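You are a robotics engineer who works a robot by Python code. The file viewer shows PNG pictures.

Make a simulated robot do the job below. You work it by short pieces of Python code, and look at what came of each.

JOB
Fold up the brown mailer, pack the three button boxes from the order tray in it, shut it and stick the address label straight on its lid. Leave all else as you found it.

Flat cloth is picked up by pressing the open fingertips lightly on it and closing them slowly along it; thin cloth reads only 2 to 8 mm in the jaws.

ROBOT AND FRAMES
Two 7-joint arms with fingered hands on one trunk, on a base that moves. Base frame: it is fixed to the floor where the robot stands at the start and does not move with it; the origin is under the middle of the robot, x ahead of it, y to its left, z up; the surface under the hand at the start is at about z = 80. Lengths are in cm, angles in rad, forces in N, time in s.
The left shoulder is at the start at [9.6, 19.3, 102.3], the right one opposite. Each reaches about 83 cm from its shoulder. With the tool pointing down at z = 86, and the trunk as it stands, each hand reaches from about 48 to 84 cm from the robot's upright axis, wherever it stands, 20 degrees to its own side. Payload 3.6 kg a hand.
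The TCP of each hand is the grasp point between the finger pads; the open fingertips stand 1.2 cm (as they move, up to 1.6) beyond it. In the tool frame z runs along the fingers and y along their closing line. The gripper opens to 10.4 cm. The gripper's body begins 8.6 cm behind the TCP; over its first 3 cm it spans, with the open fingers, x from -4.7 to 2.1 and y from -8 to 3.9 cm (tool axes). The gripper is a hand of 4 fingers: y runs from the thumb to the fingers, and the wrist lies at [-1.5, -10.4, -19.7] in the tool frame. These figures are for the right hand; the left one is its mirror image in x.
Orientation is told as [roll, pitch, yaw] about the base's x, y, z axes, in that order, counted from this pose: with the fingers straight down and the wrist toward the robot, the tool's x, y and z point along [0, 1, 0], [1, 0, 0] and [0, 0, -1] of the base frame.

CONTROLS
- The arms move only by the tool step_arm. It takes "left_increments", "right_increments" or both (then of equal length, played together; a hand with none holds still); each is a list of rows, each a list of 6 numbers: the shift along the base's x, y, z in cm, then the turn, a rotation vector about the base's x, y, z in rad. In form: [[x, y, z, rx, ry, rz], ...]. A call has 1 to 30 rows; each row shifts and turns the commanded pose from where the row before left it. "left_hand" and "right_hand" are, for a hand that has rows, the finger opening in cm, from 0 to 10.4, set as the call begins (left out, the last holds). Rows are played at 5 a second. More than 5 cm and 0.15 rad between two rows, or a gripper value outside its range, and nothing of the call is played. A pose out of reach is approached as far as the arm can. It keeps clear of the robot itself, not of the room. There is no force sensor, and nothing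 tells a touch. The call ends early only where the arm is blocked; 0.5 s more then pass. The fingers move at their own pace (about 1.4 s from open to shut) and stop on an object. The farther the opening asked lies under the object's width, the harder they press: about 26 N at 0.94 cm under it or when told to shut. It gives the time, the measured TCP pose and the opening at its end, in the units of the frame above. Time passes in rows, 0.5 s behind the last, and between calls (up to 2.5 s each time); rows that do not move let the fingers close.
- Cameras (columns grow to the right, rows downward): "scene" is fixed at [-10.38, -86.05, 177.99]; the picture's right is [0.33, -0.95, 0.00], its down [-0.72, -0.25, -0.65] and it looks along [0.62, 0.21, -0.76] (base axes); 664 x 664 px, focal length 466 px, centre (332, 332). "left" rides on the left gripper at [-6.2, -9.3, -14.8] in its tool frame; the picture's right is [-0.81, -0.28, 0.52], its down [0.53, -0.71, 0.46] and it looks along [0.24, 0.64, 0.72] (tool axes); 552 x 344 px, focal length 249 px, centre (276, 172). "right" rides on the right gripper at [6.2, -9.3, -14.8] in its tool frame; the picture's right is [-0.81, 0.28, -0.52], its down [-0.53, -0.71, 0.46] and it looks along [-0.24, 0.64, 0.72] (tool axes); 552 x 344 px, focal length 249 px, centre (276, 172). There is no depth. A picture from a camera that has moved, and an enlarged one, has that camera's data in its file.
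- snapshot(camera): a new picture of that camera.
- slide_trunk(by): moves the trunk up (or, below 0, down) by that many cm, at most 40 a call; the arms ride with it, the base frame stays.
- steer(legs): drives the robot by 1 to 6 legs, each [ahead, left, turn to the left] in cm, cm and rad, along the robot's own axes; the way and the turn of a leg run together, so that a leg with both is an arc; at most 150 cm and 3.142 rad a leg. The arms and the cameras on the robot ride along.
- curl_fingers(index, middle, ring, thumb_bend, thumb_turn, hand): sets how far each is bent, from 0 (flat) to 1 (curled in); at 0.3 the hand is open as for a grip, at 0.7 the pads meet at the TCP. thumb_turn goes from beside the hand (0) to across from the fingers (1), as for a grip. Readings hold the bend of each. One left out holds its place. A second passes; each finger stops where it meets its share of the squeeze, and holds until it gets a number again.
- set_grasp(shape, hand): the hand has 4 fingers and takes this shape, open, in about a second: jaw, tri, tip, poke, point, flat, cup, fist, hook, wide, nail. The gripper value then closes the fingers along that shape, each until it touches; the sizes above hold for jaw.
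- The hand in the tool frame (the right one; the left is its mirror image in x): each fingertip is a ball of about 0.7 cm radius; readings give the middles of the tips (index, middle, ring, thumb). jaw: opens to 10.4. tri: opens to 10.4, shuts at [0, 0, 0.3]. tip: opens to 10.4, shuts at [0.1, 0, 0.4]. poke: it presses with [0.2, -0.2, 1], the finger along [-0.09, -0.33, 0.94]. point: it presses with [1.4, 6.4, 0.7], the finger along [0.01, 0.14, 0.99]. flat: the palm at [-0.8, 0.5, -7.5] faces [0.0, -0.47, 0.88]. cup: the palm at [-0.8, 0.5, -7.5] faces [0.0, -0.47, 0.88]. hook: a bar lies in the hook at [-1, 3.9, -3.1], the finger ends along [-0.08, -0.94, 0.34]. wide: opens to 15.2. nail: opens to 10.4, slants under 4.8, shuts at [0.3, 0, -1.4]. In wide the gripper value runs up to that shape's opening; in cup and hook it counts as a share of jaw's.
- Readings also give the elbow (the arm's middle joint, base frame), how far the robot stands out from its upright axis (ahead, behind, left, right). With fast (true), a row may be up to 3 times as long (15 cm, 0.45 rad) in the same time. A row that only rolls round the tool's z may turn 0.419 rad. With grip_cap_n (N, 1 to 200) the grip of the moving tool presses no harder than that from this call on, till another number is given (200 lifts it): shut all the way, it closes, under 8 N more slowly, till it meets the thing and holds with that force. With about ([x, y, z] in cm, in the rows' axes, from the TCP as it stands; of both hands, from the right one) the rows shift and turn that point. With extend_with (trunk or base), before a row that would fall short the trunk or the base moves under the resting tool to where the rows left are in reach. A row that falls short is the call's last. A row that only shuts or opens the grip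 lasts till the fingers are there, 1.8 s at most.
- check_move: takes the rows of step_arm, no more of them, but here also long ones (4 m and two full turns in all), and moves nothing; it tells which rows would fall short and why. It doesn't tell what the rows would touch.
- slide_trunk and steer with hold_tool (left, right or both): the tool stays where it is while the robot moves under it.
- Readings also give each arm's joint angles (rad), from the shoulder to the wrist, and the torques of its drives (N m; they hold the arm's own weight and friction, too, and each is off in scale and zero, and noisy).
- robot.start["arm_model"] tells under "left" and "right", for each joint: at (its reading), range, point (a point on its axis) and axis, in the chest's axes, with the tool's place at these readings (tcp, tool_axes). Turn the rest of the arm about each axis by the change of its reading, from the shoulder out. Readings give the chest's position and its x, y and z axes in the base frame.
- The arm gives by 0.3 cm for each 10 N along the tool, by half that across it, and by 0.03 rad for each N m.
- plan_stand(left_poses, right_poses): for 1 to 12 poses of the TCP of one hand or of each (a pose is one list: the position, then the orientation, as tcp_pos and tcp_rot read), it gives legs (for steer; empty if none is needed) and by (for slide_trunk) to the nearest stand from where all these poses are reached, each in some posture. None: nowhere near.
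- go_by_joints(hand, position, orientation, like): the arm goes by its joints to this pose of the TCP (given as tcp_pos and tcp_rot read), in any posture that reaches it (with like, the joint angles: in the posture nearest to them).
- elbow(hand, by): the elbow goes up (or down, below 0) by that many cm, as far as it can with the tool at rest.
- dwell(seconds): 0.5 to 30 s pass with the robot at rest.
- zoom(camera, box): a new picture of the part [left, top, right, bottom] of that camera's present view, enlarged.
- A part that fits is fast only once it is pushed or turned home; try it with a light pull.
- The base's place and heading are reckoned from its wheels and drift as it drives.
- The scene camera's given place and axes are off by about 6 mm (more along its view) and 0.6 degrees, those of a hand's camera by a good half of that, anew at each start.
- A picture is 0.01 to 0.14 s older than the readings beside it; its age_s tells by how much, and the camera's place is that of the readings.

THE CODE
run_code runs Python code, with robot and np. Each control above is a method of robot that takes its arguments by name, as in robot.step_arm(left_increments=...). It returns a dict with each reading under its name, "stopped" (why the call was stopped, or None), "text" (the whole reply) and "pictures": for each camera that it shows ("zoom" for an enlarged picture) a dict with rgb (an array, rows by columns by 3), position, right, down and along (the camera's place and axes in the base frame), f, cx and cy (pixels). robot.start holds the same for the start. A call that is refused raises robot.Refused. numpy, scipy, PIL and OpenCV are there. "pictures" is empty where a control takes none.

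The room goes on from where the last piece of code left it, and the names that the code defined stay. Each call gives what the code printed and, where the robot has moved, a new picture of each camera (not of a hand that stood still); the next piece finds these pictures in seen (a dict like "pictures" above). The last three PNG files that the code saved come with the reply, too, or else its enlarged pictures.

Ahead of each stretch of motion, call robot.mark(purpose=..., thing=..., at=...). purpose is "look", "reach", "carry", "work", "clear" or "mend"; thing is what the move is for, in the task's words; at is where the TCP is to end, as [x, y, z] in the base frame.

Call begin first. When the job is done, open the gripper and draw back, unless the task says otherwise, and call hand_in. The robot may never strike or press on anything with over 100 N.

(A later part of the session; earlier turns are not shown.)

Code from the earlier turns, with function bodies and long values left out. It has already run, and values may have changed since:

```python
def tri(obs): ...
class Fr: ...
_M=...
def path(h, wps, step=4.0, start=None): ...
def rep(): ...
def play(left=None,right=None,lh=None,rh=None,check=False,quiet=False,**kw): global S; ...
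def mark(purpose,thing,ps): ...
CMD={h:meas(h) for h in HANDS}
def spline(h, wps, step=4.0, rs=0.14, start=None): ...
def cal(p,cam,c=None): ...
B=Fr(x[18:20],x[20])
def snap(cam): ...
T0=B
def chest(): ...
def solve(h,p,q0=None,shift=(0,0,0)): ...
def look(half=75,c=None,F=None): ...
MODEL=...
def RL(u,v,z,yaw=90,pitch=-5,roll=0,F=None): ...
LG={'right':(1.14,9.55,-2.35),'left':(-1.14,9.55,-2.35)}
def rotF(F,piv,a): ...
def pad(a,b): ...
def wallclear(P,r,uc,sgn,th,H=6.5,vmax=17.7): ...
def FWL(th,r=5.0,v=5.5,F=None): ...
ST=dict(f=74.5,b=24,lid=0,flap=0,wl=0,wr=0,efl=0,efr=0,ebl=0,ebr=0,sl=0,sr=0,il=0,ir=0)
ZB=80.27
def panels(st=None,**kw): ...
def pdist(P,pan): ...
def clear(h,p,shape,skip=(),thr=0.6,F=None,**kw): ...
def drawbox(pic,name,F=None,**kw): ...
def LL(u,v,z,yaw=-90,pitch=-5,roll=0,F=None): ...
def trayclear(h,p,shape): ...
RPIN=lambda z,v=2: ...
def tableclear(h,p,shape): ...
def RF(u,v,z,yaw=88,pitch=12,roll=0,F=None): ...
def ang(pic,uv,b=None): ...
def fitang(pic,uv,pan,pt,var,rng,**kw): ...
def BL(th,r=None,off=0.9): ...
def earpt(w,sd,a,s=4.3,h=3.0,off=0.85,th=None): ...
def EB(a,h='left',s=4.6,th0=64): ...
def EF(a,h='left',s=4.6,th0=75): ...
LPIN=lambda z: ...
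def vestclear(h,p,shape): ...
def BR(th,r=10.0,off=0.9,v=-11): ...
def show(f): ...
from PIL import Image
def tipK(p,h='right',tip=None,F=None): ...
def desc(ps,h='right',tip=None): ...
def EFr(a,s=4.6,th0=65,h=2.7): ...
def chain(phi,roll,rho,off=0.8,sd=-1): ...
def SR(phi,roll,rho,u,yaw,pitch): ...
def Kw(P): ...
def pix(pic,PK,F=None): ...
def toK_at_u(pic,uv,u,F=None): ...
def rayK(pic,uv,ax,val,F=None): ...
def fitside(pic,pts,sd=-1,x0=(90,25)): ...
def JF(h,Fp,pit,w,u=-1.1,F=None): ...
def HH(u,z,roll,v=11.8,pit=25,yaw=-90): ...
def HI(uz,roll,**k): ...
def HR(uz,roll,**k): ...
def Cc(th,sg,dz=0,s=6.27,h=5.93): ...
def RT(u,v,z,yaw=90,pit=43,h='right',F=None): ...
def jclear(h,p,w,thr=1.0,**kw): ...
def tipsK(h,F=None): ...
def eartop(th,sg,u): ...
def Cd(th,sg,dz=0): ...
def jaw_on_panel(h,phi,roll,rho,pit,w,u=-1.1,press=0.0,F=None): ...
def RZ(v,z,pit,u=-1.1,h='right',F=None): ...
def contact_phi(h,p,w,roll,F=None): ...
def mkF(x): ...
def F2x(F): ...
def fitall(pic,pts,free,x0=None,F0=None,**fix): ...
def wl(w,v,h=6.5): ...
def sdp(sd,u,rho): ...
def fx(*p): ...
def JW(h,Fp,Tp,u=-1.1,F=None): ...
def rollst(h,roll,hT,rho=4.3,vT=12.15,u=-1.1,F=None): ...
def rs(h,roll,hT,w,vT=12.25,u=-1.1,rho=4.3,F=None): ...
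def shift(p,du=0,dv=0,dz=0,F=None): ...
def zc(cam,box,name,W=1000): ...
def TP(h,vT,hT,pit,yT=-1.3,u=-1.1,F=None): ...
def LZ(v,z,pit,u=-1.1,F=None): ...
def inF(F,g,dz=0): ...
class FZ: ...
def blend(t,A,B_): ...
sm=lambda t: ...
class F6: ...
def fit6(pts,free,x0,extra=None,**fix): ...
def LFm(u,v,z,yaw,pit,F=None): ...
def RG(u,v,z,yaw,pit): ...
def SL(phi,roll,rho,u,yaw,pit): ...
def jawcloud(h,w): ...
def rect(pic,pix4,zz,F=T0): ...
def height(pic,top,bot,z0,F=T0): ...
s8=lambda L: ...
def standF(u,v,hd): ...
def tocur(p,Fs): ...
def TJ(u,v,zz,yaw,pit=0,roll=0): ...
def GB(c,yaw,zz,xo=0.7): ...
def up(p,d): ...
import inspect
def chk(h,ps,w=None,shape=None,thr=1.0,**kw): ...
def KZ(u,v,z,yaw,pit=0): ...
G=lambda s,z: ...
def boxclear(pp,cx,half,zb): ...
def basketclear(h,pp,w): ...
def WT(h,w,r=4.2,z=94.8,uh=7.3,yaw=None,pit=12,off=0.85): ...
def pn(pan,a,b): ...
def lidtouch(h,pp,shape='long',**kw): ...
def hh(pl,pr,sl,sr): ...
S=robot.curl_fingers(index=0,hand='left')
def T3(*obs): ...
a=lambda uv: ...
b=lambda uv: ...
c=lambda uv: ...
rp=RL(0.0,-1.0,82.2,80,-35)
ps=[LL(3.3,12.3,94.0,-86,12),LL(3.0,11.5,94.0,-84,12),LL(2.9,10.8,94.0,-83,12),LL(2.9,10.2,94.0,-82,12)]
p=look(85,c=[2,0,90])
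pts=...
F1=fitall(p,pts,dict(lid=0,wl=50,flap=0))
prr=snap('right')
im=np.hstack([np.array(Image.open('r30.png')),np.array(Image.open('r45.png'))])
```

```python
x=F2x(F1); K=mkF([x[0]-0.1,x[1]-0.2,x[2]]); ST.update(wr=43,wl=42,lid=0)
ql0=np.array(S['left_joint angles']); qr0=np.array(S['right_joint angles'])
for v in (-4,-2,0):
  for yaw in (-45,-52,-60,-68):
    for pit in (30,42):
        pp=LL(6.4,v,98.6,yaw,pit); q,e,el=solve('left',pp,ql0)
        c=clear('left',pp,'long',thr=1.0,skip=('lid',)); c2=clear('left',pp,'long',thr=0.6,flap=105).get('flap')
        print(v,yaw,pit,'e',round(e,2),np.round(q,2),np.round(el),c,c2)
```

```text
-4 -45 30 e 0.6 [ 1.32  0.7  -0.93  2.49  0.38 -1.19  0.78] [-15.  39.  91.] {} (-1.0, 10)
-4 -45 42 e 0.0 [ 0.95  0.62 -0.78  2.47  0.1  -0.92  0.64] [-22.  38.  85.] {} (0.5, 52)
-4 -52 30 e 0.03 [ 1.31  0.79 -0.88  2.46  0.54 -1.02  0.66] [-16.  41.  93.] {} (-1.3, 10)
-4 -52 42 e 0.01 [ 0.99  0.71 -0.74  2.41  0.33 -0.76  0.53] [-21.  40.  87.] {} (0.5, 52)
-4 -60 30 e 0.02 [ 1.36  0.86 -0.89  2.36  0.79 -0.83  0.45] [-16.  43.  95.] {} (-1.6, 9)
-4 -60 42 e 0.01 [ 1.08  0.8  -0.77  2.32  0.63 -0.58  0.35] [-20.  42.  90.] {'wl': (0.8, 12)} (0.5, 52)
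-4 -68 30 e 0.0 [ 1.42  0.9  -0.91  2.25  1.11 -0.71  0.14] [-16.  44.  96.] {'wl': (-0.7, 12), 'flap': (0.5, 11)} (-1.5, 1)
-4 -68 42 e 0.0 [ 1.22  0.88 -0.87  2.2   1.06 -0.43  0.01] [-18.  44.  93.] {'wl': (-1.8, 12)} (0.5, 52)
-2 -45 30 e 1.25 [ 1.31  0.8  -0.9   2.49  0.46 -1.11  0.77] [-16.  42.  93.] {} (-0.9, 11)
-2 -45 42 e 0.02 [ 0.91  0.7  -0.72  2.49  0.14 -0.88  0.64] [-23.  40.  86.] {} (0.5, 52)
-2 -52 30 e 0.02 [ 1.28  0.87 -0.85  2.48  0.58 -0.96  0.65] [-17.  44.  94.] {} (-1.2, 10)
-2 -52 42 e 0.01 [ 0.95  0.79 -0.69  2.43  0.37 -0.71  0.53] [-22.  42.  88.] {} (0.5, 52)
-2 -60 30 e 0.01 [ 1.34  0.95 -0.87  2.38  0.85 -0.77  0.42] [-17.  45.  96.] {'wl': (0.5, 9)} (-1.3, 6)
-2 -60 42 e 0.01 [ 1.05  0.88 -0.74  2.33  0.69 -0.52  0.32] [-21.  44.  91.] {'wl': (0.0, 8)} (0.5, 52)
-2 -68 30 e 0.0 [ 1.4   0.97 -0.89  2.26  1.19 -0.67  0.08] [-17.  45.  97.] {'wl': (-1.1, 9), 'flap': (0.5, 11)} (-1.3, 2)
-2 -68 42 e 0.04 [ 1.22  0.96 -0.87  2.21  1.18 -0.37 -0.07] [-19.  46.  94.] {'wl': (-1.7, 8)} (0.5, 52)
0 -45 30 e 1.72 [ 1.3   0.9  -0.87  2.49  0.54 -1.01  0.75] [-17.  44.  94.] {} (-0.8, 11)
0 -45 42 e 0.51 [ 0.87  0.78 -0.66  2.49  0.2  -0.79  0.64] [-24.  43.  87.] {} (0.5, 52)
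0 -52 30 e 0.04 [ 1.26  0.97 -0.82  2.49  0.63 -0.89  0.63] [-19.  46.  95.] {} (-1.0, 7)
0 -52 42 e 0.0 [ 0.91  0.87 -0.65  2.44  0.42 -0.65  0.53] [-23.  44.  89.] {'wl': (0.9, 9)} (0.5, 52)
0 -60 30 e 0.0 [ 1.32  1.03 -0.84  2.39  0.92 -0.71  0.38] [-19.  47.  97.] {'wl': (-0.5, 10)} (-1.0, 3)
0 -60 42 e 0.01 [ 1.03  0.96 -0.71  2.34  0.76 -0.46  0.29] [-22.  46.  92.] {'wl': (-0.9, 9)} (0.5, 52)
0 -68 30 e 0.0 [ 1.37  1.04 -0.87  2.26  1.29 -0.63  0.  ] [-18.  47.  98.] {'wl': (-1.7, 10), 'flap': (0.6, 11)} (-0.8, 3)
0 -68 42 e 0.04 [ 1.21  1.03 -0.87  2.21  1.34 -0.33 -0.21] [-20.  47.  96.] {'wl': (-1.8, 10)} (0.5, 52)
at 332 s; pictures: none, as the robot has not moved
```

```python
def FP(th,r=4.6,v=-4.0,L=0,yaw=None,pit=None,off=0.8):
    Lp=np.radians(L-1.5); ph=np.radians(th)+Lp
    H=np.array([7.32-13.85*np.sin(Lp),ZB+6.5+13.85*np.cos(Lp)])
    t=H+r*np.array([-np.sin(ph),np.cos(ph)])+off*np.array([np.cos(ph),np.sin(ph)])
    s=min(max(th,0),100)/100
    return RL(t[0],v,t[1],yaw if yaw is not None else 102-12*s,pit if pit is not None else 3-16*s)
sup=LL(6.6,-4,98.5,-55,40)
la=[LL(3.1,11.3,94.0,-83,12),LL(3.4,12.8,94.0,-84,12),LL(3.2,14.5,94.2,-83,13),LL(1.2,15.4,94.5,-79,15)]
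pl=la+spline('left',[LL(-0.8,13.5,95,-72,20),LL(0,6,96.3,-63,29),LL(3,-1.5,97.8,-57,37),LL(5.8,-3.8,98.5,-55,40)],step=3.2,start=la[-1])
r0=CMD['right']; r1=RL(-0.1,-1,84.5,80,-35)
pr=[r0]*2+[RL(0,-1,83.3,80,-35),r1]+spline('right',[RL(-0.8,-2,91,78,-30),RL(-1.0,-7,99.5,78,-18),RL(2.5,-11,106.5,88,-5),RL(7.5,-9.5,108.2,98,0),RL(9.6,-6,106.6,102,3),FP(0,off=1.5)],step=4.5,start=r1)
n=max(len(pl),len(pr)); pl=pl[:4]+[pl[3]]*0+pl[4:]
pl2=pl+[pl[-1]]*(n-len(pl)); pr2=pr+[pr[-1]]*(n-len(pr))
def chk2(pl,pr,kws=None,sl='long',sr='long',thr=1.0):
    n=max(len(pl),len(pr)); pl=pl+[pl[-1]]*(n-len(pl)); pr=pr+[pr[-1]]*(n-len(pr))
    ql=np.array(S['left_joint angles']); qr=np.array(S['right_joint angles'])
    for i,(a,b) in enumerate(zip(pl,pr)):
        kw=kws[min(i,len(kws)-1)] if kws else {}
        ql,el,eL=solve('left',a,ql); qr,er,eR=solve('right',b,qr)
        print(i,np.round(tipK(a,'left',LG['left']),0),round(el,1),int(eL[2]),clear('left',a,sl,thr=thr,**kw),'|',np.round(tipK(b,'right',LG['right']),0),round(er,1),int(eR[2]),clear('right',b,sr,thr=thr,**kw),hh(a,b,sl,sr))
    print(np.round(ql,2),np.round(qr,2))
chk2(pl,pr)
ths=[0,12,25,38,50,62,75,88,100]
chk2([sup],[FP(t,r=4.7-0.5*t/100) for t in ths],[dict(flap=t) for t in ths])
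```

```text
0 [ 3. 11. 94.] 0.0 102 {'wl': (0.2, 48)} | [ 0. -1. 82.] 0.0 102 {} 14.4
1 [ 3. 13. 94.] 0.0 102 {'wl': (-0.4, 49)} | [ 0. -1. 82.] 0.0 102 {} 15.9
2 [ 3. 14. 94.] 0.0 104 {'wl': (-0.4, 52)} | [-0. -1. 83.] 0.0 103 {} 17.2
3 [ 1. 15. 94.] 0.0 107 {} | [-0. -1. 84.] 0.0 104 {} 17.4
4 [-1. 14. 95.] 0.0 111 {} | [-1. -2. 89.] 0.0 105 {} 14.6
5 [-1. 12. 95.] 0.0 111 {} | [-1. -3. 94.] 0.0 107 {} 13.0
6 [-1.  9. 96.] 0.4 107 {} | [-1. -6. 98.] 0.0 107 {} 13.0
7 [ 0.  6. 96.] 1.0 102 {} | [ -0.  -8. 102.] 0.0 108 {} 13.4
8 [ 1.  3. 97.] 1.1 98 {} | [  1. -11. 105.] 0.0 108 {} 14.2
9 [ 2.  0. 97.] 0.8 93 {} | [  4. -11. 107.] 0.0 109 {} 13.1
10 [ 3. -2. 98.] 0.0 89 {} | [  7. -10. 108.] 0.0 110 {} 11.5
11 [ 6. -4. 98.] 0.0 87 {'lid': (0.3, 27)} | [  9.  -7. 107.] 0.0 111 {'flap': (0.9, 52)} 8.5
12 [ 6. -4. 98.] 0.0 87 {'lid': (0.3, 27)} | [  9.  -4. 105.] 0.0 109 {'flap': (0.6, 52)} 5.9
[ 0.99  0.73 -0.7   2.41  0.48 -0.77  0.43] [ 2.1   0.5  -0.94  1.01  1.92 -1.89 -1.21]
0 [ 7. -4. 98.] 0.0 88 {'lid': (-0.5, 27)} | [  9.  -4. 105.] 0.0 109 {'flap': (-0.1, 52)} 5.4
1 [ 7. -4. 98.] 0.0 88 {'lid': (-0.5, 27)} | [  8.  -4. 105.] 0.0 109 {'flap': (-0.1, 52)} 5.2
2 [ 7. -4. 98.] 0.0 88 {'lid': (-0.5, 27)} | [  7.  -4. 105.] 0.0 109 {'flap': (-0.0, 52)} 5.0
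3 [ 7. -4. 98.] 0.0 88 {'lid': (-0.5, 27)} | [  6.  -4. 105.] 0.0 109 {'flap': (-0.0, 52)} 4.6
4 [ 7. -4. 98.] 0.0 88 {'lid': (-0.5, 27)} | [  5.  -4. 104.] 0.0 108 {'flap': (0.0, 52)} 4.3
5 [ 7. -4. 98.] 0.0 88 {'lid': (-0.5, 27)} | [  4.  -4. 103.] 0.0 108 {'flap': (0.0, 52)} 3.8
6 [ 7. -4. 98.] 0.0 88 {'lid': (-0.5, 27)} | [  4.  -4. 103.] 0.0 108 {'flap': (0.0, 52)} 3.3
7 [ 7. -4. 98.] 0.0 88 {'lid': (-0.5, 27)} | [  3.  -4. 102.] 0.0 108 {'flap': (0.0, 52)} 2.6
8 [ 7. -4. 98.] 0.0 88 {'lid': (-0.5, 27), 'flap': (0.8, 52)} | [  3.  -4. 101.] 0.0 108 {'lid': (0.9, 27), 'flap': (0.0, 52)} 2.0
[ 1.07  0.76 -0.77  2.38  0.46 -0.73  0.5 ] [ 2.07  0.76 -1.03  1.65  1.86 -1.76 -0.73]
at 332 s; pictures: none, as the robot has not moved
```

```python
keys={'wingL':('left',LL(3.8,11.2,94,-85,12)),'wingR':('right',RL(3.8,-11.2,94,85,12)),
'endL':('left',LL(-3.5,11,89,-90,20)),'endR':('right',RL(-3.5,-11,89,90,20)),'back':('left',LL(8.2,-7,85,-100,-35)),'back2':('left',LL(8.2,0,85,-100,-30)),
't1':('right',RL(-8.4,-7.3,ZB+14.2,80,0)),'t2':('right',RL(-8.5,-7.3,ZB+10.6,80,0)),'t3':('right',RL(-7.65,-7.3,ZB+7.5,80,0)),'t4':('right',RL(-7.65,-7.3,ZB+7.5,88,0))}
for k,(h,pp) in keys.items():
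    q,e,el=solve(h,pp); print(k,round(e,2),np.round(q,2),np.round(el))
pl=la+spline('left',[LL(-0.8,13.5,95,-81,17),LL(-0.8,6,96.2,-76,23),LL(1.8,-1.2,97.5,-64,33),LL(5.8,-3.9,98.5,-56,40)],step=3.2,start=la[-1])
chk2(pl,pr)
print(chest()[0],B.l(chest()[0]))
```

```text
wingL 0.0 [ 1.58  1.27 -0.98  2.03  2.01 -1.01 -0.78] [-21.  51. 104.]
wingR 0.0 [ 1.67  1.06 -0.97  1.56  2.13 -1.42 -1.19] [-28. -43. 102.]
endL 0.03 [ 1.24  1.39 -0.96  2.16  2.18 -0.76 -1.15] [-25.  52. 104.]
endR 0.01 [ 1.38  1.2  -0.93  1.7   2.29 -1.3  -1.46] [-33. -44. 101.]
back 0.04 [ 2.12  0.18 -1.46  1.31  1.53 -1.63 -0.49] [ -4.  22. 108.]
back2 0.0 [ 2.06  0.45 -1.4   1.53  1.55 -1.59 -0.54] [ -5.  30. 107.]
t1 0.0 [ 1.7   1.42 -0.98  2.24  2.04 -1.24 -0.76] [-38. -46. 107.]
t2 0.03 [ 1.61  1.43 -1.02  2.25  1.98 -1.16 -0.82] [-38. -46. 107.]
t3 0.01 [ 1.55  1.4  -1.06  2.21  1.92 -1.1  -0.86] [-37. -46. 106.]
t4 0.0 [ 1.58  1.31 -1.06  2.12  1.95 -1.22 -0.98] [-35. -45. 104.]
0 [ 3. 11. 94.] 0.0 102 {'wl': (0.2, 48)} | [ 0. -1. 82.] 0.0 102 {} 14.4
1 [ 3. 13. 94.] 0.0 102 {'wl': (-0.4, 49)} | [ 0. -1. 82.] 0.0 102 {} 15.9
2 [ 3. 14. 94.] 0.0 104 {'wl': (-0.4, 52)} | [-0. -1. 83.] 0.0 103 {} 17.2
3 [ 1. 15. 94.] 0.0 107 {} | [-0. -1. 84.] 0.0 104 {} 17.4
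4 [-1. 13. 95.] 0.0 107 {} | [-1. -2. 89.] 0.0 105 {} 14.1
5 [-1. 10. 96.] 0.0 106 {} | [-1. -3. 94.] 0.0 107 {} 11.8
6 [-1.  7. 96.] 0.0 104 {} | [-1. -6. 98.] 0.0 107 {} 11.7
7 [-0.  5. 96.] 0.0 102 {} | [ -0.  -8. 102.] 0.0 108 {} 12.3
8 [ 0.  2. 97.] 0.0 99 {} | [  1. -11. 105.] 0.0 108 {} 13.2
9 [ 1. -1. 97.] 0.0 96 {} | [  4. -11. 107.] 0.0 109 {} 12.5
10 [ 3. -2. 98.] 0.0 92 {} | [  7. -10. 108.] 0.0 110 {} 11.3
11 [ 6. -4. 98.] 0.0 89 {'lid': (0.2, 27)} | [  9.  -7. 107.] 0.0 111 {'flap': (0.9, 52)} 8.4
12 [ 6. -4. 98.] 0.0 89 {'lid': (0.2, 27)} | [  9.  -4. 105.] 0.0 109 {'flap': (0.6, 52)} 5.9
[ 1.07  0.79 -0.78  2.4   0.47 -0.71  0.5 ] [ 2.1   0.5  -0.94  1.01  1.92 -1.89 -1.21]
[  6.53 -34.   110.05] [-39.72   4.39 110.05]
at 332 s; pictures: none, as the robot has not moved
```

```python
r=play(left=pl,right=pr,check=True)
if 'every row is in reach' in r['text']:
    mark('reach','lid flap of the brown mailer',pr)
    play(left=pl,right=pr)
    p=look(85,c=[3,0,94])
    print(tipsK('right'),tipsK('left'))
```

```text
13 rows: every row is in reach
left fingertips at the last pose, as now bent (base frame): [[39.2, -61.0, 99.6], [40.0, -50.7, 94.4], [41.4, -50.0, 94.8], [38.2, -56.1, 94.5]]
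right fingertips at the last pose, as now bent (base frame): [[43.0, -61.6, 106.2], [42.9, -72.9, 108.0], [44.4, -73.5, 108.6], [41.1, -68.5, 105.2]]
t 334.9 stopped None
left fingers open 5.04 tcp [-0.73 -1.9  90.47] err [ 0.05 -0.25 -0.09] rerr [-0.07  0.01  0.12] elb [-19.8   41.41  88.36]
   idx [ 1.43 -7.41 98.55] thb [-1.82 -3.52 94.45] tool [-1.31, 9.62, -2.47] [-1.81, 3.12, -2.58] q [ 1.07  0.77 -0.77  2.41  0.47 -0.74  0.5 ]
right fingers open 5.04 tcp [  8.02 -16.05 102.14] err [-0.08  0.12 -0.19] rerr [0.12 0.14 0.13] elb [-14.02 -31.83 110.38]
   idx [  4.86  -7.09 105.15] thb [  5.65 -13.59 105.03] tool [1.21, 9.57, -2.49] [1.8, 3.06, -2.72] q [ 2.17  0.53 -1.07  1.01  2.02 -1.85 -1.23]
[[9.14, -3.9, 24.88], [13.35, -13.66, 27.52], [15.02, -13.57, 28.12], [9.93, -10.39, 24.76]] [[5.71, -4.22, 18.28], [1.98, 5.36, 14.07], [2.9, 6.66, 14.34], [2.46, -0.32, 14.18]]
at 335 s; pictures: scene, right, left, z1.png
```

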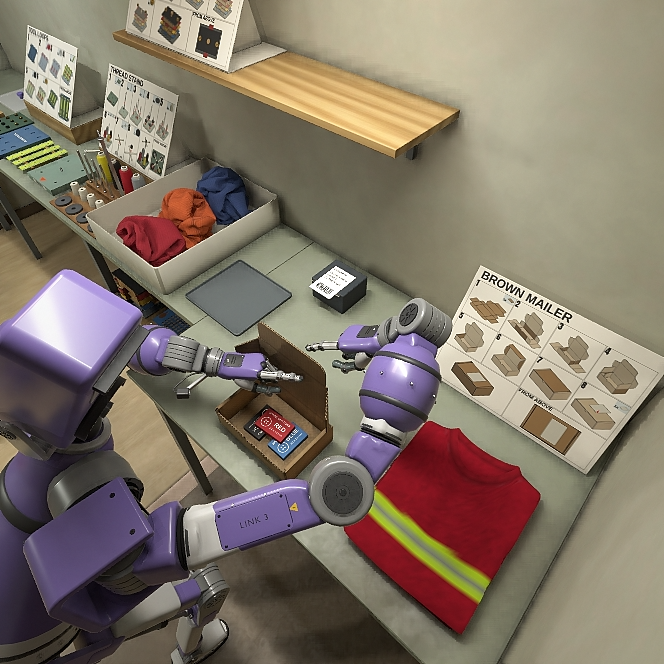

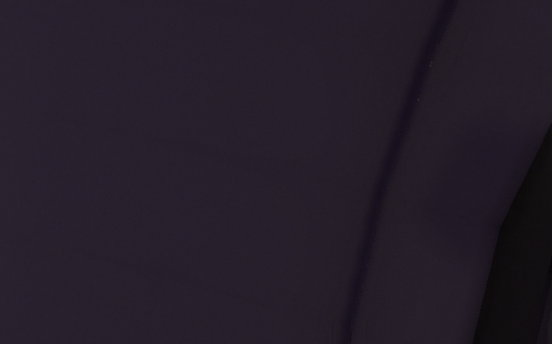

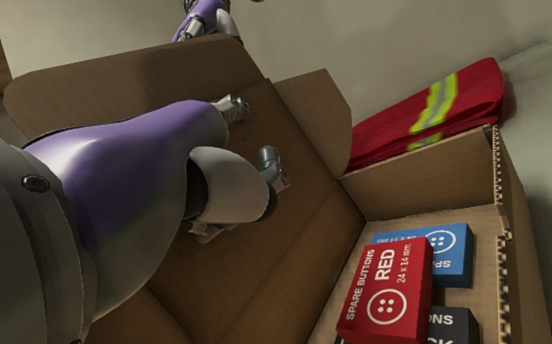

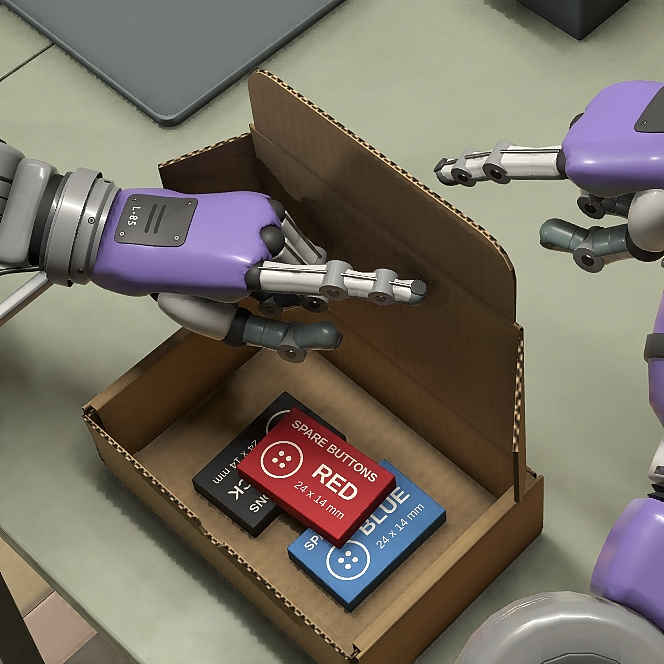

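```python
pts=[(fx(7.27,-11.3,ZB),(542,531)),(fx(7.27,-11.3,ZB+6.55),(542,476)),(fx(-7.27,11.3,ZB+6.55),(82,408)),(fx(-7.27,11.3,ZB),(101,462)),
     (pn('lid',10.2,13.85),(252,130)),(pn('lid',-10.2,13.85),(520,325)),(pn('wl',5.6,11.3),(160,166)),(pn('wr',5.6,11.3),(515,451)),(pn('flap',8,5.9),(262,71))]
F1=fitall(p,pts,dict(lid=0,wl=45,wr=45,flap=0))
print(F2x(K))
```

```text
T0 [-4.31 -3.43 -0.13] {'lid': np.float64(2.4), 'wl': np.float64(51.4), 'wr': np.float64(50.4), 'flap': np.float64(-0.3)} res [-2.0, -1.1, -2.6, -1.6, 1.5, 0.2, 3.5, 3.2, -0.7, -5.8, -0.4, 3.1, -1.4, 0.0, 0.0, -0.6, 2.2, 3.0]
[np.float64(-4.278518499438189), np.float64(-3.1958332122594793), np.float64(-0.008882070972560366)]
at 335 s; pictures: none, as the robot has not moved
```

```python
K=mkF([-4.4,-3.55,-0.1]); ST.update(wl=51,wr=50)
ths=[0,10,20,30,42]
pr=[FP(t,r=4.8-0.6*t/100,L=2,v=-3.7) for t in ths]
pl=[LL(6.3,-3.7,98.8,-56,40),LL(6.6,-3.7,98.8,-56,40),LL(6.8,-3.7,98.7,-56,40),LL(6.9,-3.7,98.6,-56,40),LL(7.0,-3.7,98.5,-56,40)]
mark('work','lid flap of the brown mailer',pr)
play(left=pl,right=pr)
p=look(85,c=[3,0,94])
print(tipsK('right'),tipsK('left'))
```

```text
t 336.4 stopped None
left fingers open 5.13 tcp [-0.02 -2.18 90.65] err [-0.32 -0.37  0.09] rerr [-0.14 -0.93 -0.87] elb [-19.43  41.96  88.8 ]
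   idx [ 2.19 -7.51 99.  ] thb [-1.2  -3.77 94.62] tool [-0.95, 9.75, -2.65] [-1.81, 3.12, -2.58] q [ 1.1   0.77 -0.78  2.38  0.5  -0.7   0.47]
right fingers open 5.17 tcp [  2.66 -16.79 102.83] err [ 0.06 -0.05  0.04] rerr [ 0.4  -0.01 -0.99] elb [-18.2  -36.7  109.14]
   idx [  0.39  -7.03 104.77] thb [  0.54 -13.78 105.37] tool [1.26, 9.81, -2.51] [1.8, 3.06, -2.72] q [ 2.13  0.72 -1.04  1.44  2.   -1.76 -0.93]
[[4.79, -3.47, 24.5], [7.96, -13.5, 28.29], [9.62, -13.53, 28.93], [4.96, -10.22, 25.1]] [[6.6, -3.95, 18.73], [2.82, 5.47, 14.22], [3.76, 6.75, 14.5], [3.2, -0.22, 14.35]]
at 336 s; pictures: scene, right, left, z1.png
```

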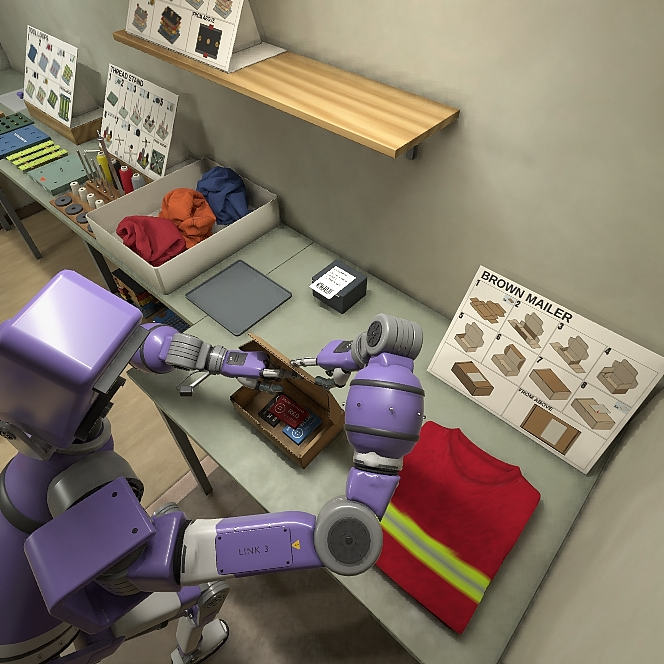

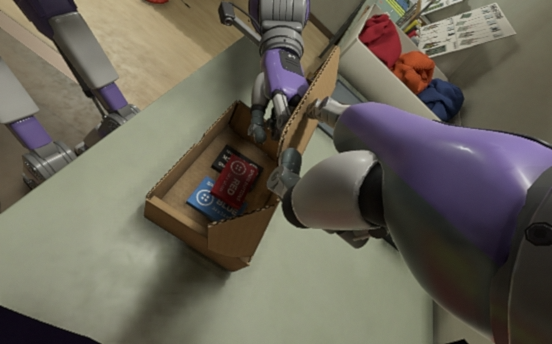

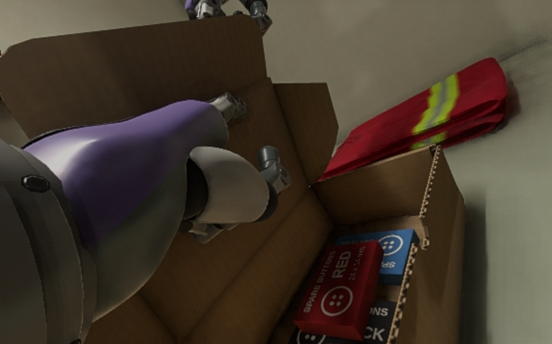

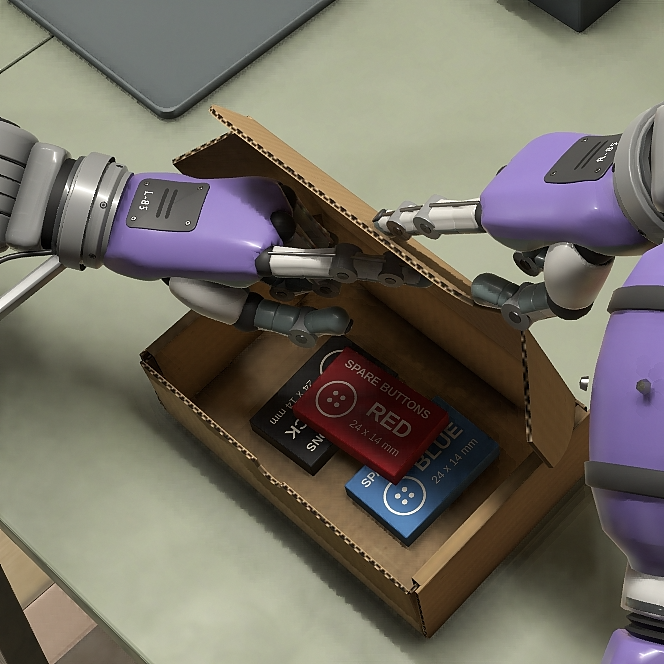

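```python
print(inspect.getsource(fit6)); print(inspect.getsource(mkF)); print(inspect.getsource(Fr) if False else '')
pl_=snap('left'); pr_=snap('right')
pts=[(fx(-7.27,-11.3,ZB),(428,637)),(fx(-7.27,-11.3,ZB+6.55),(417,590)),(fx(-7.27,11.3,ZB+6.55),(141,353)),(fx(-7.27,11.3,ZB),(162,402)),
     (pn('wl',5.6,11.3),(174,163)),(pn('wr',5.6,11.3),(529,441)),(pn('flap',8,5.9),(220,113)),
     (pn('lid',-10.2,13.85),(270,83),pl_),(pn('wr',5.6,11.3),(326,83),pl_),(fx(-7.15,-11.03,ZB+6.5),(438,146),pl_)]
F1=fitall(p,pts,dict(lid=15,wl=45,wr=45,flap=10))
zr,sc=zc('right',[120,40,400,290],'rz.png'); zr=cal(zr,'right')
zl,scl=zc('left',[230,40,552,344],'lz.png'); zl=cal(zl,'left')
```

```text
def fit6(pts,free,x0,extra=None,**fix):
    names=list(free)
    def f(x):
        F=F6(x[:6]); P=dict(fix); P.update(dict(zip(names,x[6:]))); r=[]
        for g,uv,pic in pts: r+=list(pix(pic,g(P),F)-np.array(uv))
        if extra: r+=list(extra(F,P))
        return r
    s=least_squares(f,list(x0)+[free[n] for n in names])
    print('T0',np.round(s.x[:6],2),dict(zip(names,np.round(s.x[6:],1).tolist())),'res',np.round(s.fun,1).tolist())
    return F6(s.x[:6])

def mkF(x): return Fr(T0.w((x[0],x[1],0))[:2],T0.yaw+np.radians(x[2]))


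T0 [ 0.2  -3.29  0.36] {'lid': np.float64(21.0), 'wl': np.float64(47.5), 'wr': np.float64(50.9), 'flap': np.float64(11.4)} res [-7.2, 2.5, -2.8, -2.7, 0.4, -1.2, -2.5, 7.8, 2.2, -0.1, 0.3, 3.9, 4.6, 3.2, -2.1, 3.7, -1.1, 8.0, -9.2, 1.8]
at 336 s; pictures: rz.png, lz.png
```

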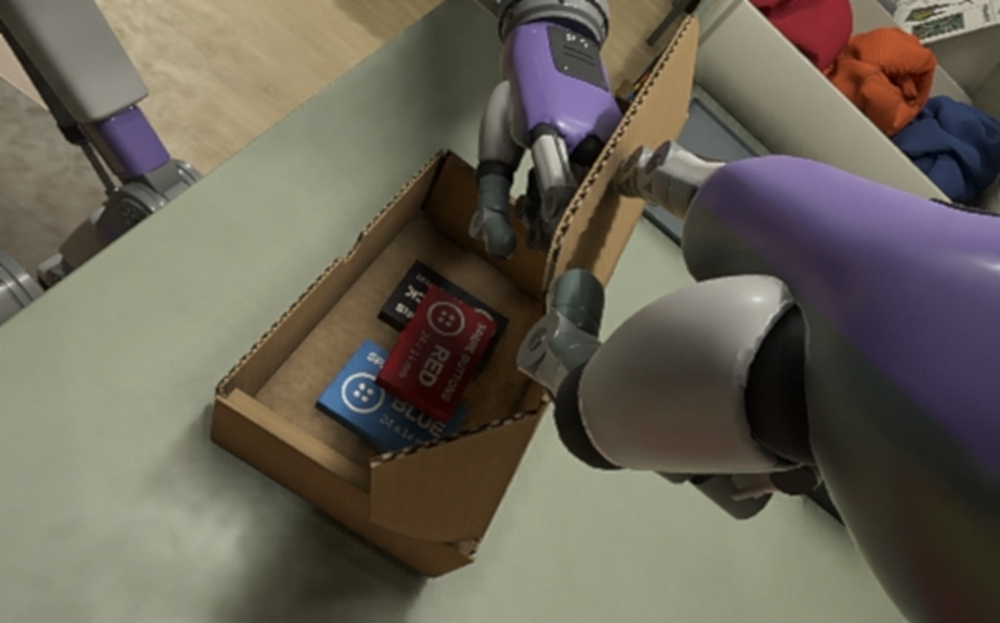

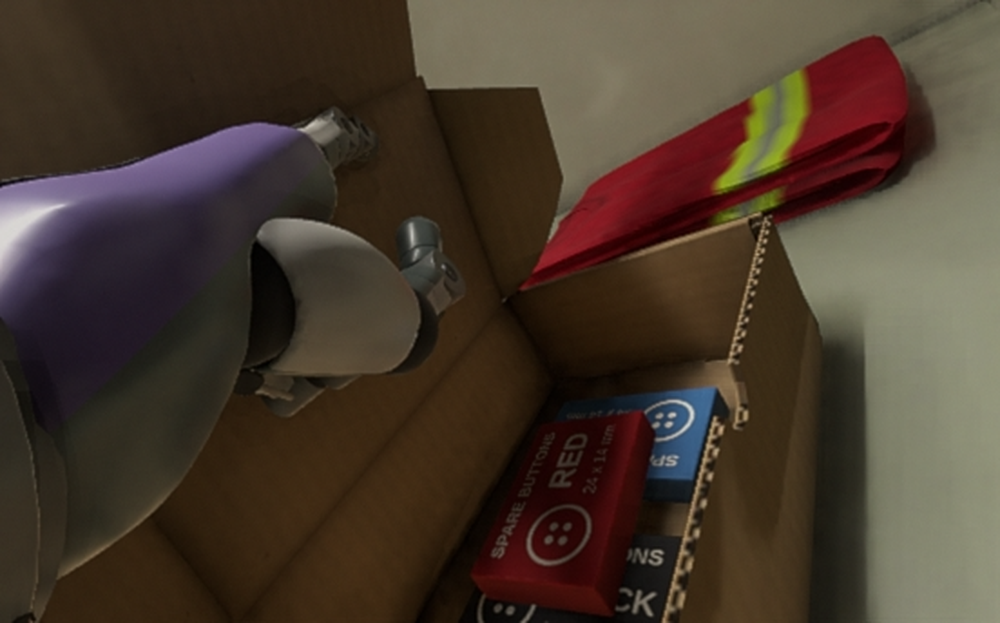

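```python
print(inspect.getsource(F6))
a=lambda uv:(np.array(uv)/sc,zr); b=lambda uv:(np.array(uv)/scl,zl)
pts=[(fx(-7.27,-11.3,ZB),(428,637),p),(fx(-7.27,-11.3,ZB+6.55),(417,590),p),(fx(-7.27,11.3,ZB+6.55),(141,353),p),(fx(-7.27,11.3,ZB),(162,402),p),
     (pn('wl',5.6,11.3),(174,163),p),(pn('wr',5.6,11.3),(529,441),p),(pn('flap',8,5.9),(220,113),p),
     (pn('lid',-10.2,13.85),*b((422,77))),(pn('wr',5.6,11.3),*b((539,88))),(fx(-7.15,-11.03,ZB+6.5),*b((768,216))),
     (fx(-7.27,-11.3,ZB),*a((211,439))),(fx(7.27,-11.3,ZB),*a((431,577))),(fx(7.27,-11.3,ZB+6.55),*a((472,560))),(fx(-7.27,-11.3,ZB+6.55),*a((215,395))),(pn('wr',5.6,11.3),*a((372,461))),(fx(-7.27,11.3,ZB+6.55),*a((443,150)))]
F2=fit6(pts,dict(lid=20,wl=48,wr=50,flap=11),[0.2,-3.3,0.3,0,0,0])
for pt in ((-7.27,-11.3,ZB),(7.27,-11.3,ZB),(-7.27,11.3,ZB),(7.27,11.3,ZB)): print(np.round(T0.l(F2.w(pt)),2))
```

```text
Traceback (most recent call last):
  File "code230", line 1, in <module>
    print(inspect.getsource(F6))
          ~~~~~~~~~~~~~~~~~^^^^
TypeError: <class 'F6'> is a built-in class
at 336 s; pictures: none, as the robot has not moved
```

```python
a=lambda uv:(np.array(uv)/sc,zr); b=lambda uv:(np.array(uv)/scl,zl)
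pts=[(fx(-7.27,-11.3,ZB),(428,637),p),(fx(-7.27,-11.3,ZB+6.55),(417,590),p),(fx(-7.27,11.3,ZB+6.55),(141,353),p),(fx(-7.27,11.3,ZB),(162,402),p),
     (pn('wl',5.6,11.3),(174,163),p),(pn('wr',5.6,11.3),(529,441),p),(pn('flap',8,5.9),(220,113),p),
     (pn('lid',-10.2,13.85),*b((422,77))),(pn('wr',5.6,11.3),*b((539,88))),(fx(-7.15,-11.03,ZB+6.5),*b((768,216))),
     (fx(-7.27,-11.3,ZB),*a((211,439))),(fx(7.27,-11.3,ZB),*a((431,577))),(fx(7.27,-11.3,ZB+6.55),*a((472,560))),(fx(-7.27,-11.3,ZB+6.55),*a((215,395))),(pn('wr',5.6,11.3),*a((372,461))),(fx(-7.27,11.3,ZB+6.55),*a((443,150)))]
F2=fit6(pts,dict(lid=20,wl=48,wr=50,flap=11),[0.2,-3.3,0.3,0,0,0])
for pt in ((-7.27,-11.3,ZB),(7.27,-11.3,ZB),(-7.27,11.3,ZB),(7.27,11.3,ZB)): print(np.round(T0.l(F2.w(pt)),2))
```

```text
T0 [ 0.4  -3.54  0.2   0.63  0.91 -3.97] {'lid': 17.2, 'wl': 52.1, 'wr': 52.5, 'flap': 13.9} res [-1.6, 2.9, -1.5, 5.0, 0.5, 1.7, 2.1, 4.9, 1.5, -0.2, 0.5, 5.0, 2.6, 1.8, -2.8, -1.8, -2.5, -2.0, -6.9, 0.2, 3.8, -2.7, 3.1, -2.9, 2.9, -3.2, 4.4, -2.2, 0.8, -1.1, 5.2, -2.4]
[ -6.8  -14.87  80.22]
[  7.71 -14.82  81.22]
[-6.9   7.73 80.57]
[ 7.6   7.78 81.58]
at 336 s; pictures: none, as the robot has not moved
```

```python
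print(np.round(_M['left']['rg'],2))
Kold=K; K=mkF([0.2,-3.6,0.2])
M=MODEL['long'].copy(); J=jawcloud('left',10.6)
MODEL['span']=np.vstack([M[:34],J[-7:],M[44:]])
print(np.round(J[-7:],1))
TH=np.array([0,-6.0,0.2])
def family(h,pp,q0):
    out=[]
    for d3 in (-0.9,-0.5,0,0.5,0.9):
        for q5 in (0.3,1.2):
            s=np.array(q0,float); s[2]+=d3; s[1]+=0.5*d3; s[4]=q5
            q,e,el=solve(h,pp,s)
            if e<0.1: out.append((round(float(el[2])),round(float(el[0])),np.round(q,2)))
    return sorted(out,key=lambda t:t[0])
ql=np.array(S['left_joint angles'])
for yaw in (-35,-45,-55):
  for pit in (36,42,48):
    for vt in (-5.5,):
        pp=LL(6.4,vt,95,yaw,pit); th=K.l(pp[0]+pp[1]@TH); dz=82.9-th[2]; pp=up(pp,dz); th[2]+=dz
        f=family('left',pp,ql)
        print(yaw,pit,'tip z',round(95+dz,1),'thumb',np.round(th,1),clear('left',pp,'span',thr=0.8,skip=('lid',)),[(a,b) for a,b,c in f][::3],f[-1][2] if f else None)
```

```text
[[-1.15  2.97]
 [-0.4   2.57]
 [-2.57  2.57]
 [ 0.03  2.51]
 [-2.86  2.86]
 [-2.01  2.01]
 [-3.    3.  ]]
[[ 0.3 -3.3 -9.   1.5]
 [ 0.3 -5.  -6.8  1.5]
 [ 0.3 -6.1 -5.3  1.5]
 [ 0.  -6.6 -4.6  0.8]
 [ 0.  -6.4 -3.   0.8]
 [ 0.  -6.2 -1.4  0.8]
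 [ 0.  -6.   0.3  0.7]]
-35 36 tip z 94.1 thumb [-2.   1.8 82.9] {} [(81, -22), (83, -20), (83, -21), (88, -16)] [ 1.25  0.58 -1.13  2.33 -0.12 -1.17  1.  ]
-35 42 tip z 95.2 thumb [-1.   1.1 82.9] {} [(80, -24), (81, -23), (82, -22), (85, -18)] [ 1.13  0.55 -1.05  2.3  -0.25 -1.05  0.96]
-35 48 tip z 96.2 thumb [ 0.1  0.3 82.9] {} [(79, -26), (80, -25), (81, -24), (83, -21)] [ 1.    0.5  -0.96  2.26 -0.38 -0.9   0.93]
-45 36 tip z 94.1 thumb [-0.6  3.1 82.9] {} [(84, -20), (84, -20), (86, -18), (90, -16)] [ 1.27  0.69 -1.06  2.28  0.1  -0.89  0.87]
-45 42 tip z 95.2 thumb [ 0.2  2.3 82.9] {} [(82, -23), (83, -22), (85, -20), (87, -18)] [ 1.15  0.66 -0.98  2.26 -0.01 -0.78  0.85]
-45 48 tip z 96.2 thumb [ 1.2  1.3 82.9] {} [(81, -24), (82, -24), (83, -22), (85, -20)] [ 1.03  0.6  -0.89  2.22 -0.11 -0.66  0.81]
-55 36 tip z 94.1 thumb [ 1.   4.2 82.9] {} [(86, -19), (87, -19), (89, -17), (93, -15)] [ 1.36  0.79 -1.1   2.19  0.37 -0.62  0.71]
-55 42 tip z 95.2 thumb [ 1.7  3.2 82.9] {} [(85, -20), (86, -20), (88, -18), (91, -17)] [ 1.27  0.77 -1.04  2.17  0.25 -0.51  0.73]
-55 48 tip z 96.2 thumb [ 2.5  2.1 82.9] {} [(84, -21), (86, -20), (86, -20), (89, -18)] [ 1.17  0.72 -0.96  2.13  0.14 -0.41  0.74]
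at 336 s; pictures: none, as the robot has not moved
```

```python
def T4(*obs):
    X,e=tri([(pp,uv[0],uv[1]) for uv,pp in obs]); print(np.round(K.l(X),2),np.round(e,2)); return X
T4(b((505,299)),a((462,545))); T4(b((768,216)),a((220,388)))
T4(((291,390),p),a((429,286)),b((613,590))); T4(((394,479),p),a((376,379)),b((645,411))); T4(((346,348),p),a((497,322)),b((474,571)))
thumbw=np.array([[0.3,-3.3,-9,1.5],[0.3,-5.4,-7.3,1.5],[0.3,-6.9,-6.1,1.5],[0,-7.6,-5.6,0.85],[0,-7.9,-4.2,0.85],[0,-8.2,-2.7,0.85],[0,-8.4,-1.3,0.7]])
MODEL['span']=np.vstack([M[:34],thumbw,M[44:]])
TH=np.array([0,-8.4,-1.3])
for yaw in (-48,-55):
  for pit in (48,52,56):
    for vt in (-7,):
        pp=LL(6.6,vt,95,yaw,pit); th=K.l(pp[0]+pp[1]@TH); dz=83.0-th[2]; pp=up(pp,dz); th[2]+=dz
        f=family('left',pp,ql); w=K.l(pp[0]+pp[1]@np.array([1.5,-10.4,-19.7]))
        print(yaw,pit,'tip z',round(95+dz,1),'thumb',np.round(th,1),'wrist',np.round(w),clear('left',pp,'span',thr=1.5,skip=('lid',)),tableclear('left',pp,'span'),[(a_,b_) for a_,b_,c_ in f][::3],f[-1][2] if f else None)
```

```text
[  6.53 -11.    87.3 ] [0.36 0.36]
[ -7.73 -11.21  86.48] [0. 0.]
[-2.82  3.91 83.28] [1.13 0.5  0.71]
[-2.06 -4.17 83.02] [0.25 0.21 0.08]
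[ 2.17  4.22 83.56] [0.21 0.1  0.22]
-48 48 tip z 97.0 thumb [-0.1  2.1 83. ] wrist [-9. 14. 94.] {} 2.1 [(82, -22), (83, -21), (84, -20), (86, -19)] [ 1.09  0.59 -0.91  2.18 -0.02 -0.63  0.77]
-48 52 tip z 97.8 thumb [ 0.6  1.4 83. ] wrist [-9. 14. 93.] {'f': (1.4, 14), 'sl': (1.3, 14)} 2.1 [(81, -23), (82, -22), (83, -21), (85, -20)] [ 1.05  0.56 -0.88  2.16 -0.1  -0.55  0.79]
-48 56 tip z 98.5 thumb [ 1.3  0.6 83. ] wrist [-9. 14. 92.] {'f': (0.3, 14), 'efl': (0.4, 14), 'flap': (1.3, 49), 'sl': (0.1, 14), 'il': (0.5, 14)} 2.1 [(81, -24), (82, -22), (82, -23), (83, -21)] [ 0.96  0.49 -0.8   2.12 -0.1  -0.45  0.7 ]
-55 48 tip z 97.0 thumb [ 1.1  2.9 83. ] wrist [-6. 16. 94.] {} 2.1 [(84, -20), (85, -19), (86, -19), (88, -17)] [ 1.2   0.68 -0.97  2.12  0.15 -0.45  0.73]
-55 52 tip z 97.8 thumb [ 1.7  2.  83. ] wrist [-6. 16. 93.] {} 2.1 [(83, -21), (85, -20), (85, -20), (87, -18)] [ 1.14  0.64 -0.93  2.09  0.09 -0.38  0.73]
-55 56 tip z 98.5 thumb [ 2.3  1.2 83. ] wrist [-6. 15. 92.] {'f': (1.4, 14), 'efl': (1.3, 14), 'flap': (1.3, 49), 'sl': (0.9, 14), 'il': (1.4, 14)} 2.1 [(83, -21), (84, -20), (84, -20), (86, -19)] [ 1.08  0.59 -0.88  2.06  0.04 -0.3   0.71]
at 336 s; pictures: none, as the robot has not moved
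```

```python
r0=CMD['right']
pr=spline('right',[RL(2.0,-3.8,105.0,98,-2),RL(4.6,-4.2,105.5,99,0),RL(7.6,-5,105.5,100,1)],step=1.8)
pl=path('left',[shift(CMD['left'],du=0.3,dz=-0.8)],step=0.3)
for pp in pr[-1:]: print(solve('right',pp,np.array(S['right_joint angles'])))
mark('mend','brown mailer',pr)
play(left=pl,right=pr,quiet=True)
S=robot.curl_fingers(thumb_bend=0.08,thumb_turn=1.0,hand='left')
S=robot.elbow(hand='left',by=7)
rep(); print(S['left_bend'],S['left_fingertips'])
p=look(85,c=[0,0,94])
```

```text
(array([ 2.23,  0.44, -1.08,  0.78,  1.94, -1.9 , -1.33]), np.float64(0.04638759887159384), array([-12.97, -29.51, 112.04]))
t 340.5 stopped None
left fingers open 15.57 tcp [ 0.57 -1.97 89.87] err [-0.03 -0.16  0.11] rerr [-0.04  0.08  0.24] elb [-15.77  44.31  95.51]
   idx [ 2.83 -7.44 97.93] thb [-2.86  2.78 85.44] tool [-1.21, 9.62, -2.45] [-0.17, -7.34, -0.37] q [ 1.45  0.92 -1.2   2.35  0.2  -0.59  0.95]
right fingers open 5.06 tcp [ 10.58 -17.64 102.84] err [-0.04  0.09 -0.14] rerr [-0.08 -0.01 -0.2 ] elb [-13.04 -29.44 112.25]
   idx [  7.74  -8.45 105.49] thb [  8.28 -14.99 105.61] tool [1.2, 9.59, -2.5] [1.8, 3.06, -2.72] q [ 2.24  0.45 -1.11  0.79  1.96 -1.89 -1.32]
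[0.0, 1.0, 1.0, 0.15, 0.95] [[-1.21, 9.62, -2.45], [0.98, -0.76, -5.69], [2.47, -1.01, -6.26], [-0.17, -7.34, -0.37]]
at 340 s; pictures: scene, right, left, z1.png
```

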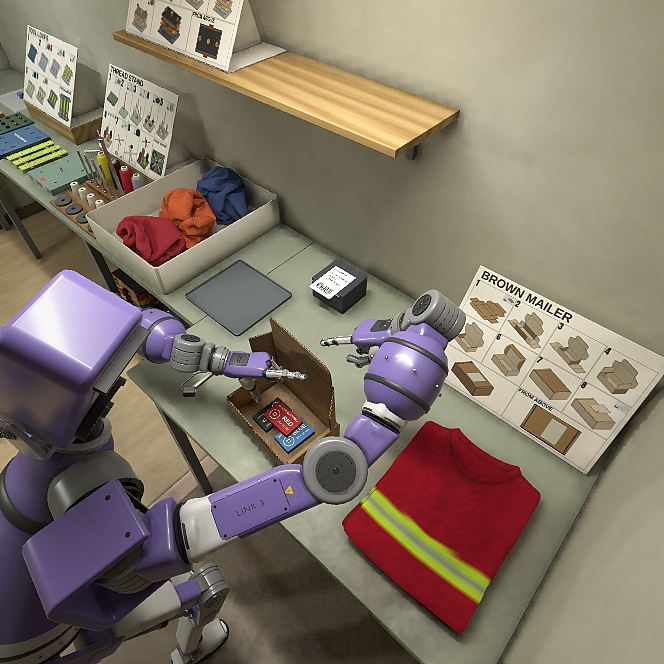

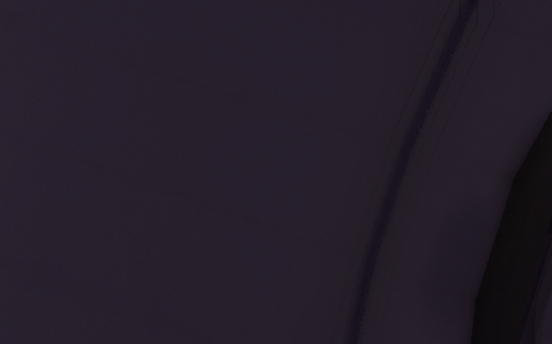

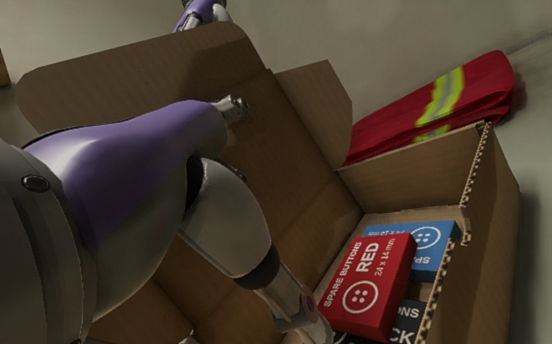

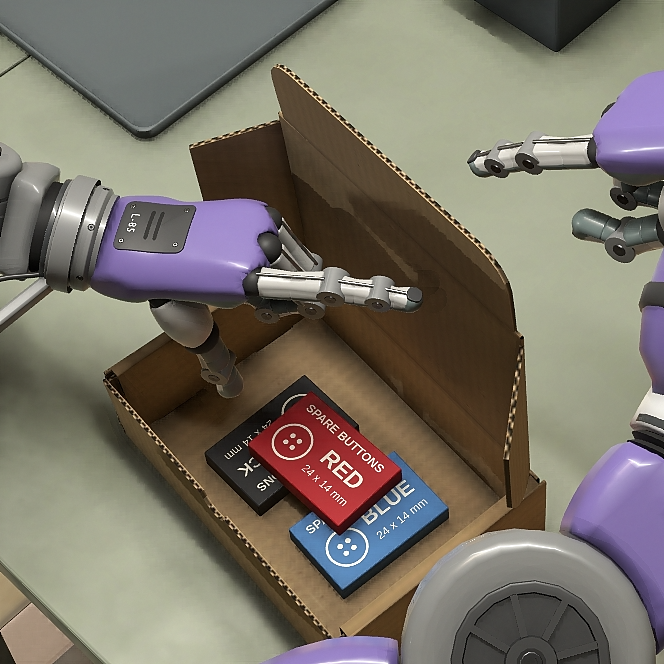

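```python
pl_=snap('left')
pts=[(fx(7.27,-11.3,ZB+6.55),(545,483)),(fx(-7.27,11.3,ZB+6.55),(104,373)),(fx(-7.27,11.3,ZB),(124,428)),(fx(-7.15,-11.03,ZB+6.5),(335,633)),
     (pn('lid',10.2,13.85),(279,119)),(pn('lid',-10.2,13.85),(522,335)),(pn('wl',5.6,11.3),(191,145)),(pn('wr',5.6,11.3),(506,459)),(pn('flap',8,5.9),(283,67)),
     (pn('lid',-10.2,13.85),(272,72),pl_),(pn('wr',5.6,11.3),(326,59),pl_),(fx(-7.15,-11.03,ZB+6.5),(487,122),pl_)]
F1=fitall(p,pts,dict(lid=8,wl=50,wr=50,flap=5))
x=F2x(F1); K=mkF([x[0]-0.05,x[1]-0.1,x[2]])
rect(p,[(250,442),(310,392),(402,472),(340,524)],82.94,K)
r=robot.snapshot(camera='scene'); print(r.get('left_fingertips'),r.get('left_bend'))
print(tipsK('left'),tipsK('right'))
```

```text
T0 [-1.82 -3.56 -6.64] {'lid': np.float64(4.3), 'wl': np.float64(49.8), 'wr': np.float64(49.3), 'flap': np.float64(3.1)} res [-3.8, -1.2, 0.4, -0.5, -0.9, 2.4, 1.1, 4.7, 1.8, -6.1, -2.9, 3.6, -0.6, -0.1, -0.2, 1.4, 1.9, 2.7, -5.6, -2.8, -1.5, -0.2, -5.9, 1.4]
centre [ 0.26  0.23 82.94] sides 4.85 8.02 dirs 4.2 -84.8
None None
[[5.11, -3.21, 17.66], [0.21, 5.82, 13.47], [0.97, 7.21, 13.74], [-1.73, 6.29, 5.17]] [[10.1, -3.64, 25.22], [15.02, -12.96, 28.26], [16.67, -12.72, 28.87], [11.39, -10.07, 25.34]]
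at 340 s; pictures: none, as the robot has not moved
```

```python
ST.update(wl=50,wr=49,lid=3)
TH=np.array([0,-7.9,-0.8]); MODEL['span'][40,:3]=TH
s1=LL(6.1,-6.5,98.0,-48,48); s2=LL(6.5,-6.5,96.8,-48,48)
pl=path('left',[(s1,1.6),(s2,0.6)])
pr=path('right',[FP(2,r=4.7,v=-6,L=2,off=1.2,yaw=103)],step=0.8)
ql=np.array(S['left_joint angles'])
for pp in pl:
    ql,e,el=solve('left',pp,ql); print(round(e,2),np.round(el),np.round(K.l(pp[0]+pp[1]@TH),1),clear('left',pp,'span',thr=1.2))
print(solve('right',pr[-1],np.array(S['right_joint angles'])),clear('right',pr[-1],'long'))
mark('reach','lid flap of the brown mailer',pr)
play(left=pl,right=pr)
p=look(85,c=[0,0,94])
print(tipsK('right'),tipsK('left'),S['left_bend'])
```

```text
0.0 [-16.  43.  94.] [-1.4  5.4 84.9] {'lid': (0.6, 49)}
0.0 [-16.  42.  92.] [-0.7  3.8 84.4] {'lid': (0.3, 49)}
0.0 [-16.  40.  90.] [-0.1  2.1 84. ] {'lid': (0.0, 49)}
0.01 [-16.  40.  90.] [ 0.   2.1 83.6] {'lid': (-0.1, 49)}
0.01 [-16.  40.  90.] [ 0.2  2.1 83.2] {'lid': (-0.2, 49)}
0.01 [-16.  40.  90.] [ 0.3  2.1 82.8] {'lid': (-0.4, 49)}
(array([ 2.17,  0.62, -1.06,  1.04,  2.01, -1.84, -1.19]), np.float64(0.02234749055047399), array([-15.82, -34.19, 110.14])) {'flap': (0.4, 52)}
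t 342.1 stopped None
left fingers open 15.58 tcp [ 1.94 -6.49 88.73] err [-0.14 -0.06  0.6 ] rerr [ 0.32  0.32 -0.26] elb [-15.99  39.4   90.2 ]
   idx [  3.65 -11.01  97.48] thb [-1.12 -2.2  83.65] tool [-1.21, 9.62, -2.45] [-0.03, -7.3, -0.46] q [ 1.28  0.73 -1.12  2.23 -0.05 -0.55  0.98]
right fingers open 5.06 tcp [  7.63 -19.75 102.54] err [-0.12  0.07 -0.03] rerr [ 0.02 -0.06  0.31] elb [-15.83 -34.1  109.82]
   idx [  5.34 -10.49 105.49] thb [  5.5  -17.05 105.4 ] tool [1.2, 9.59, -2.5] [1.8, 3.06, -2.72] q [ 2.16  0.61 -1.05  1.04  2.01 -1.84 -1.2 ]
[[7.95, -5.95, 25.22], [12.34, -15.63, 27.93], [14.01, -15.5, 28.54], [8.87, -12.44, 25.13]] [[6.34, -6.66, 17.21], [1.71, 1.81, 11.74], [2.43, 3.24, 11.94], [0.58, 1.54, 3.38]] [0.0, 1.0, 1.0, 0.04, 0.96]
at 342 s; pictures: scene, right, left, z1.png
```

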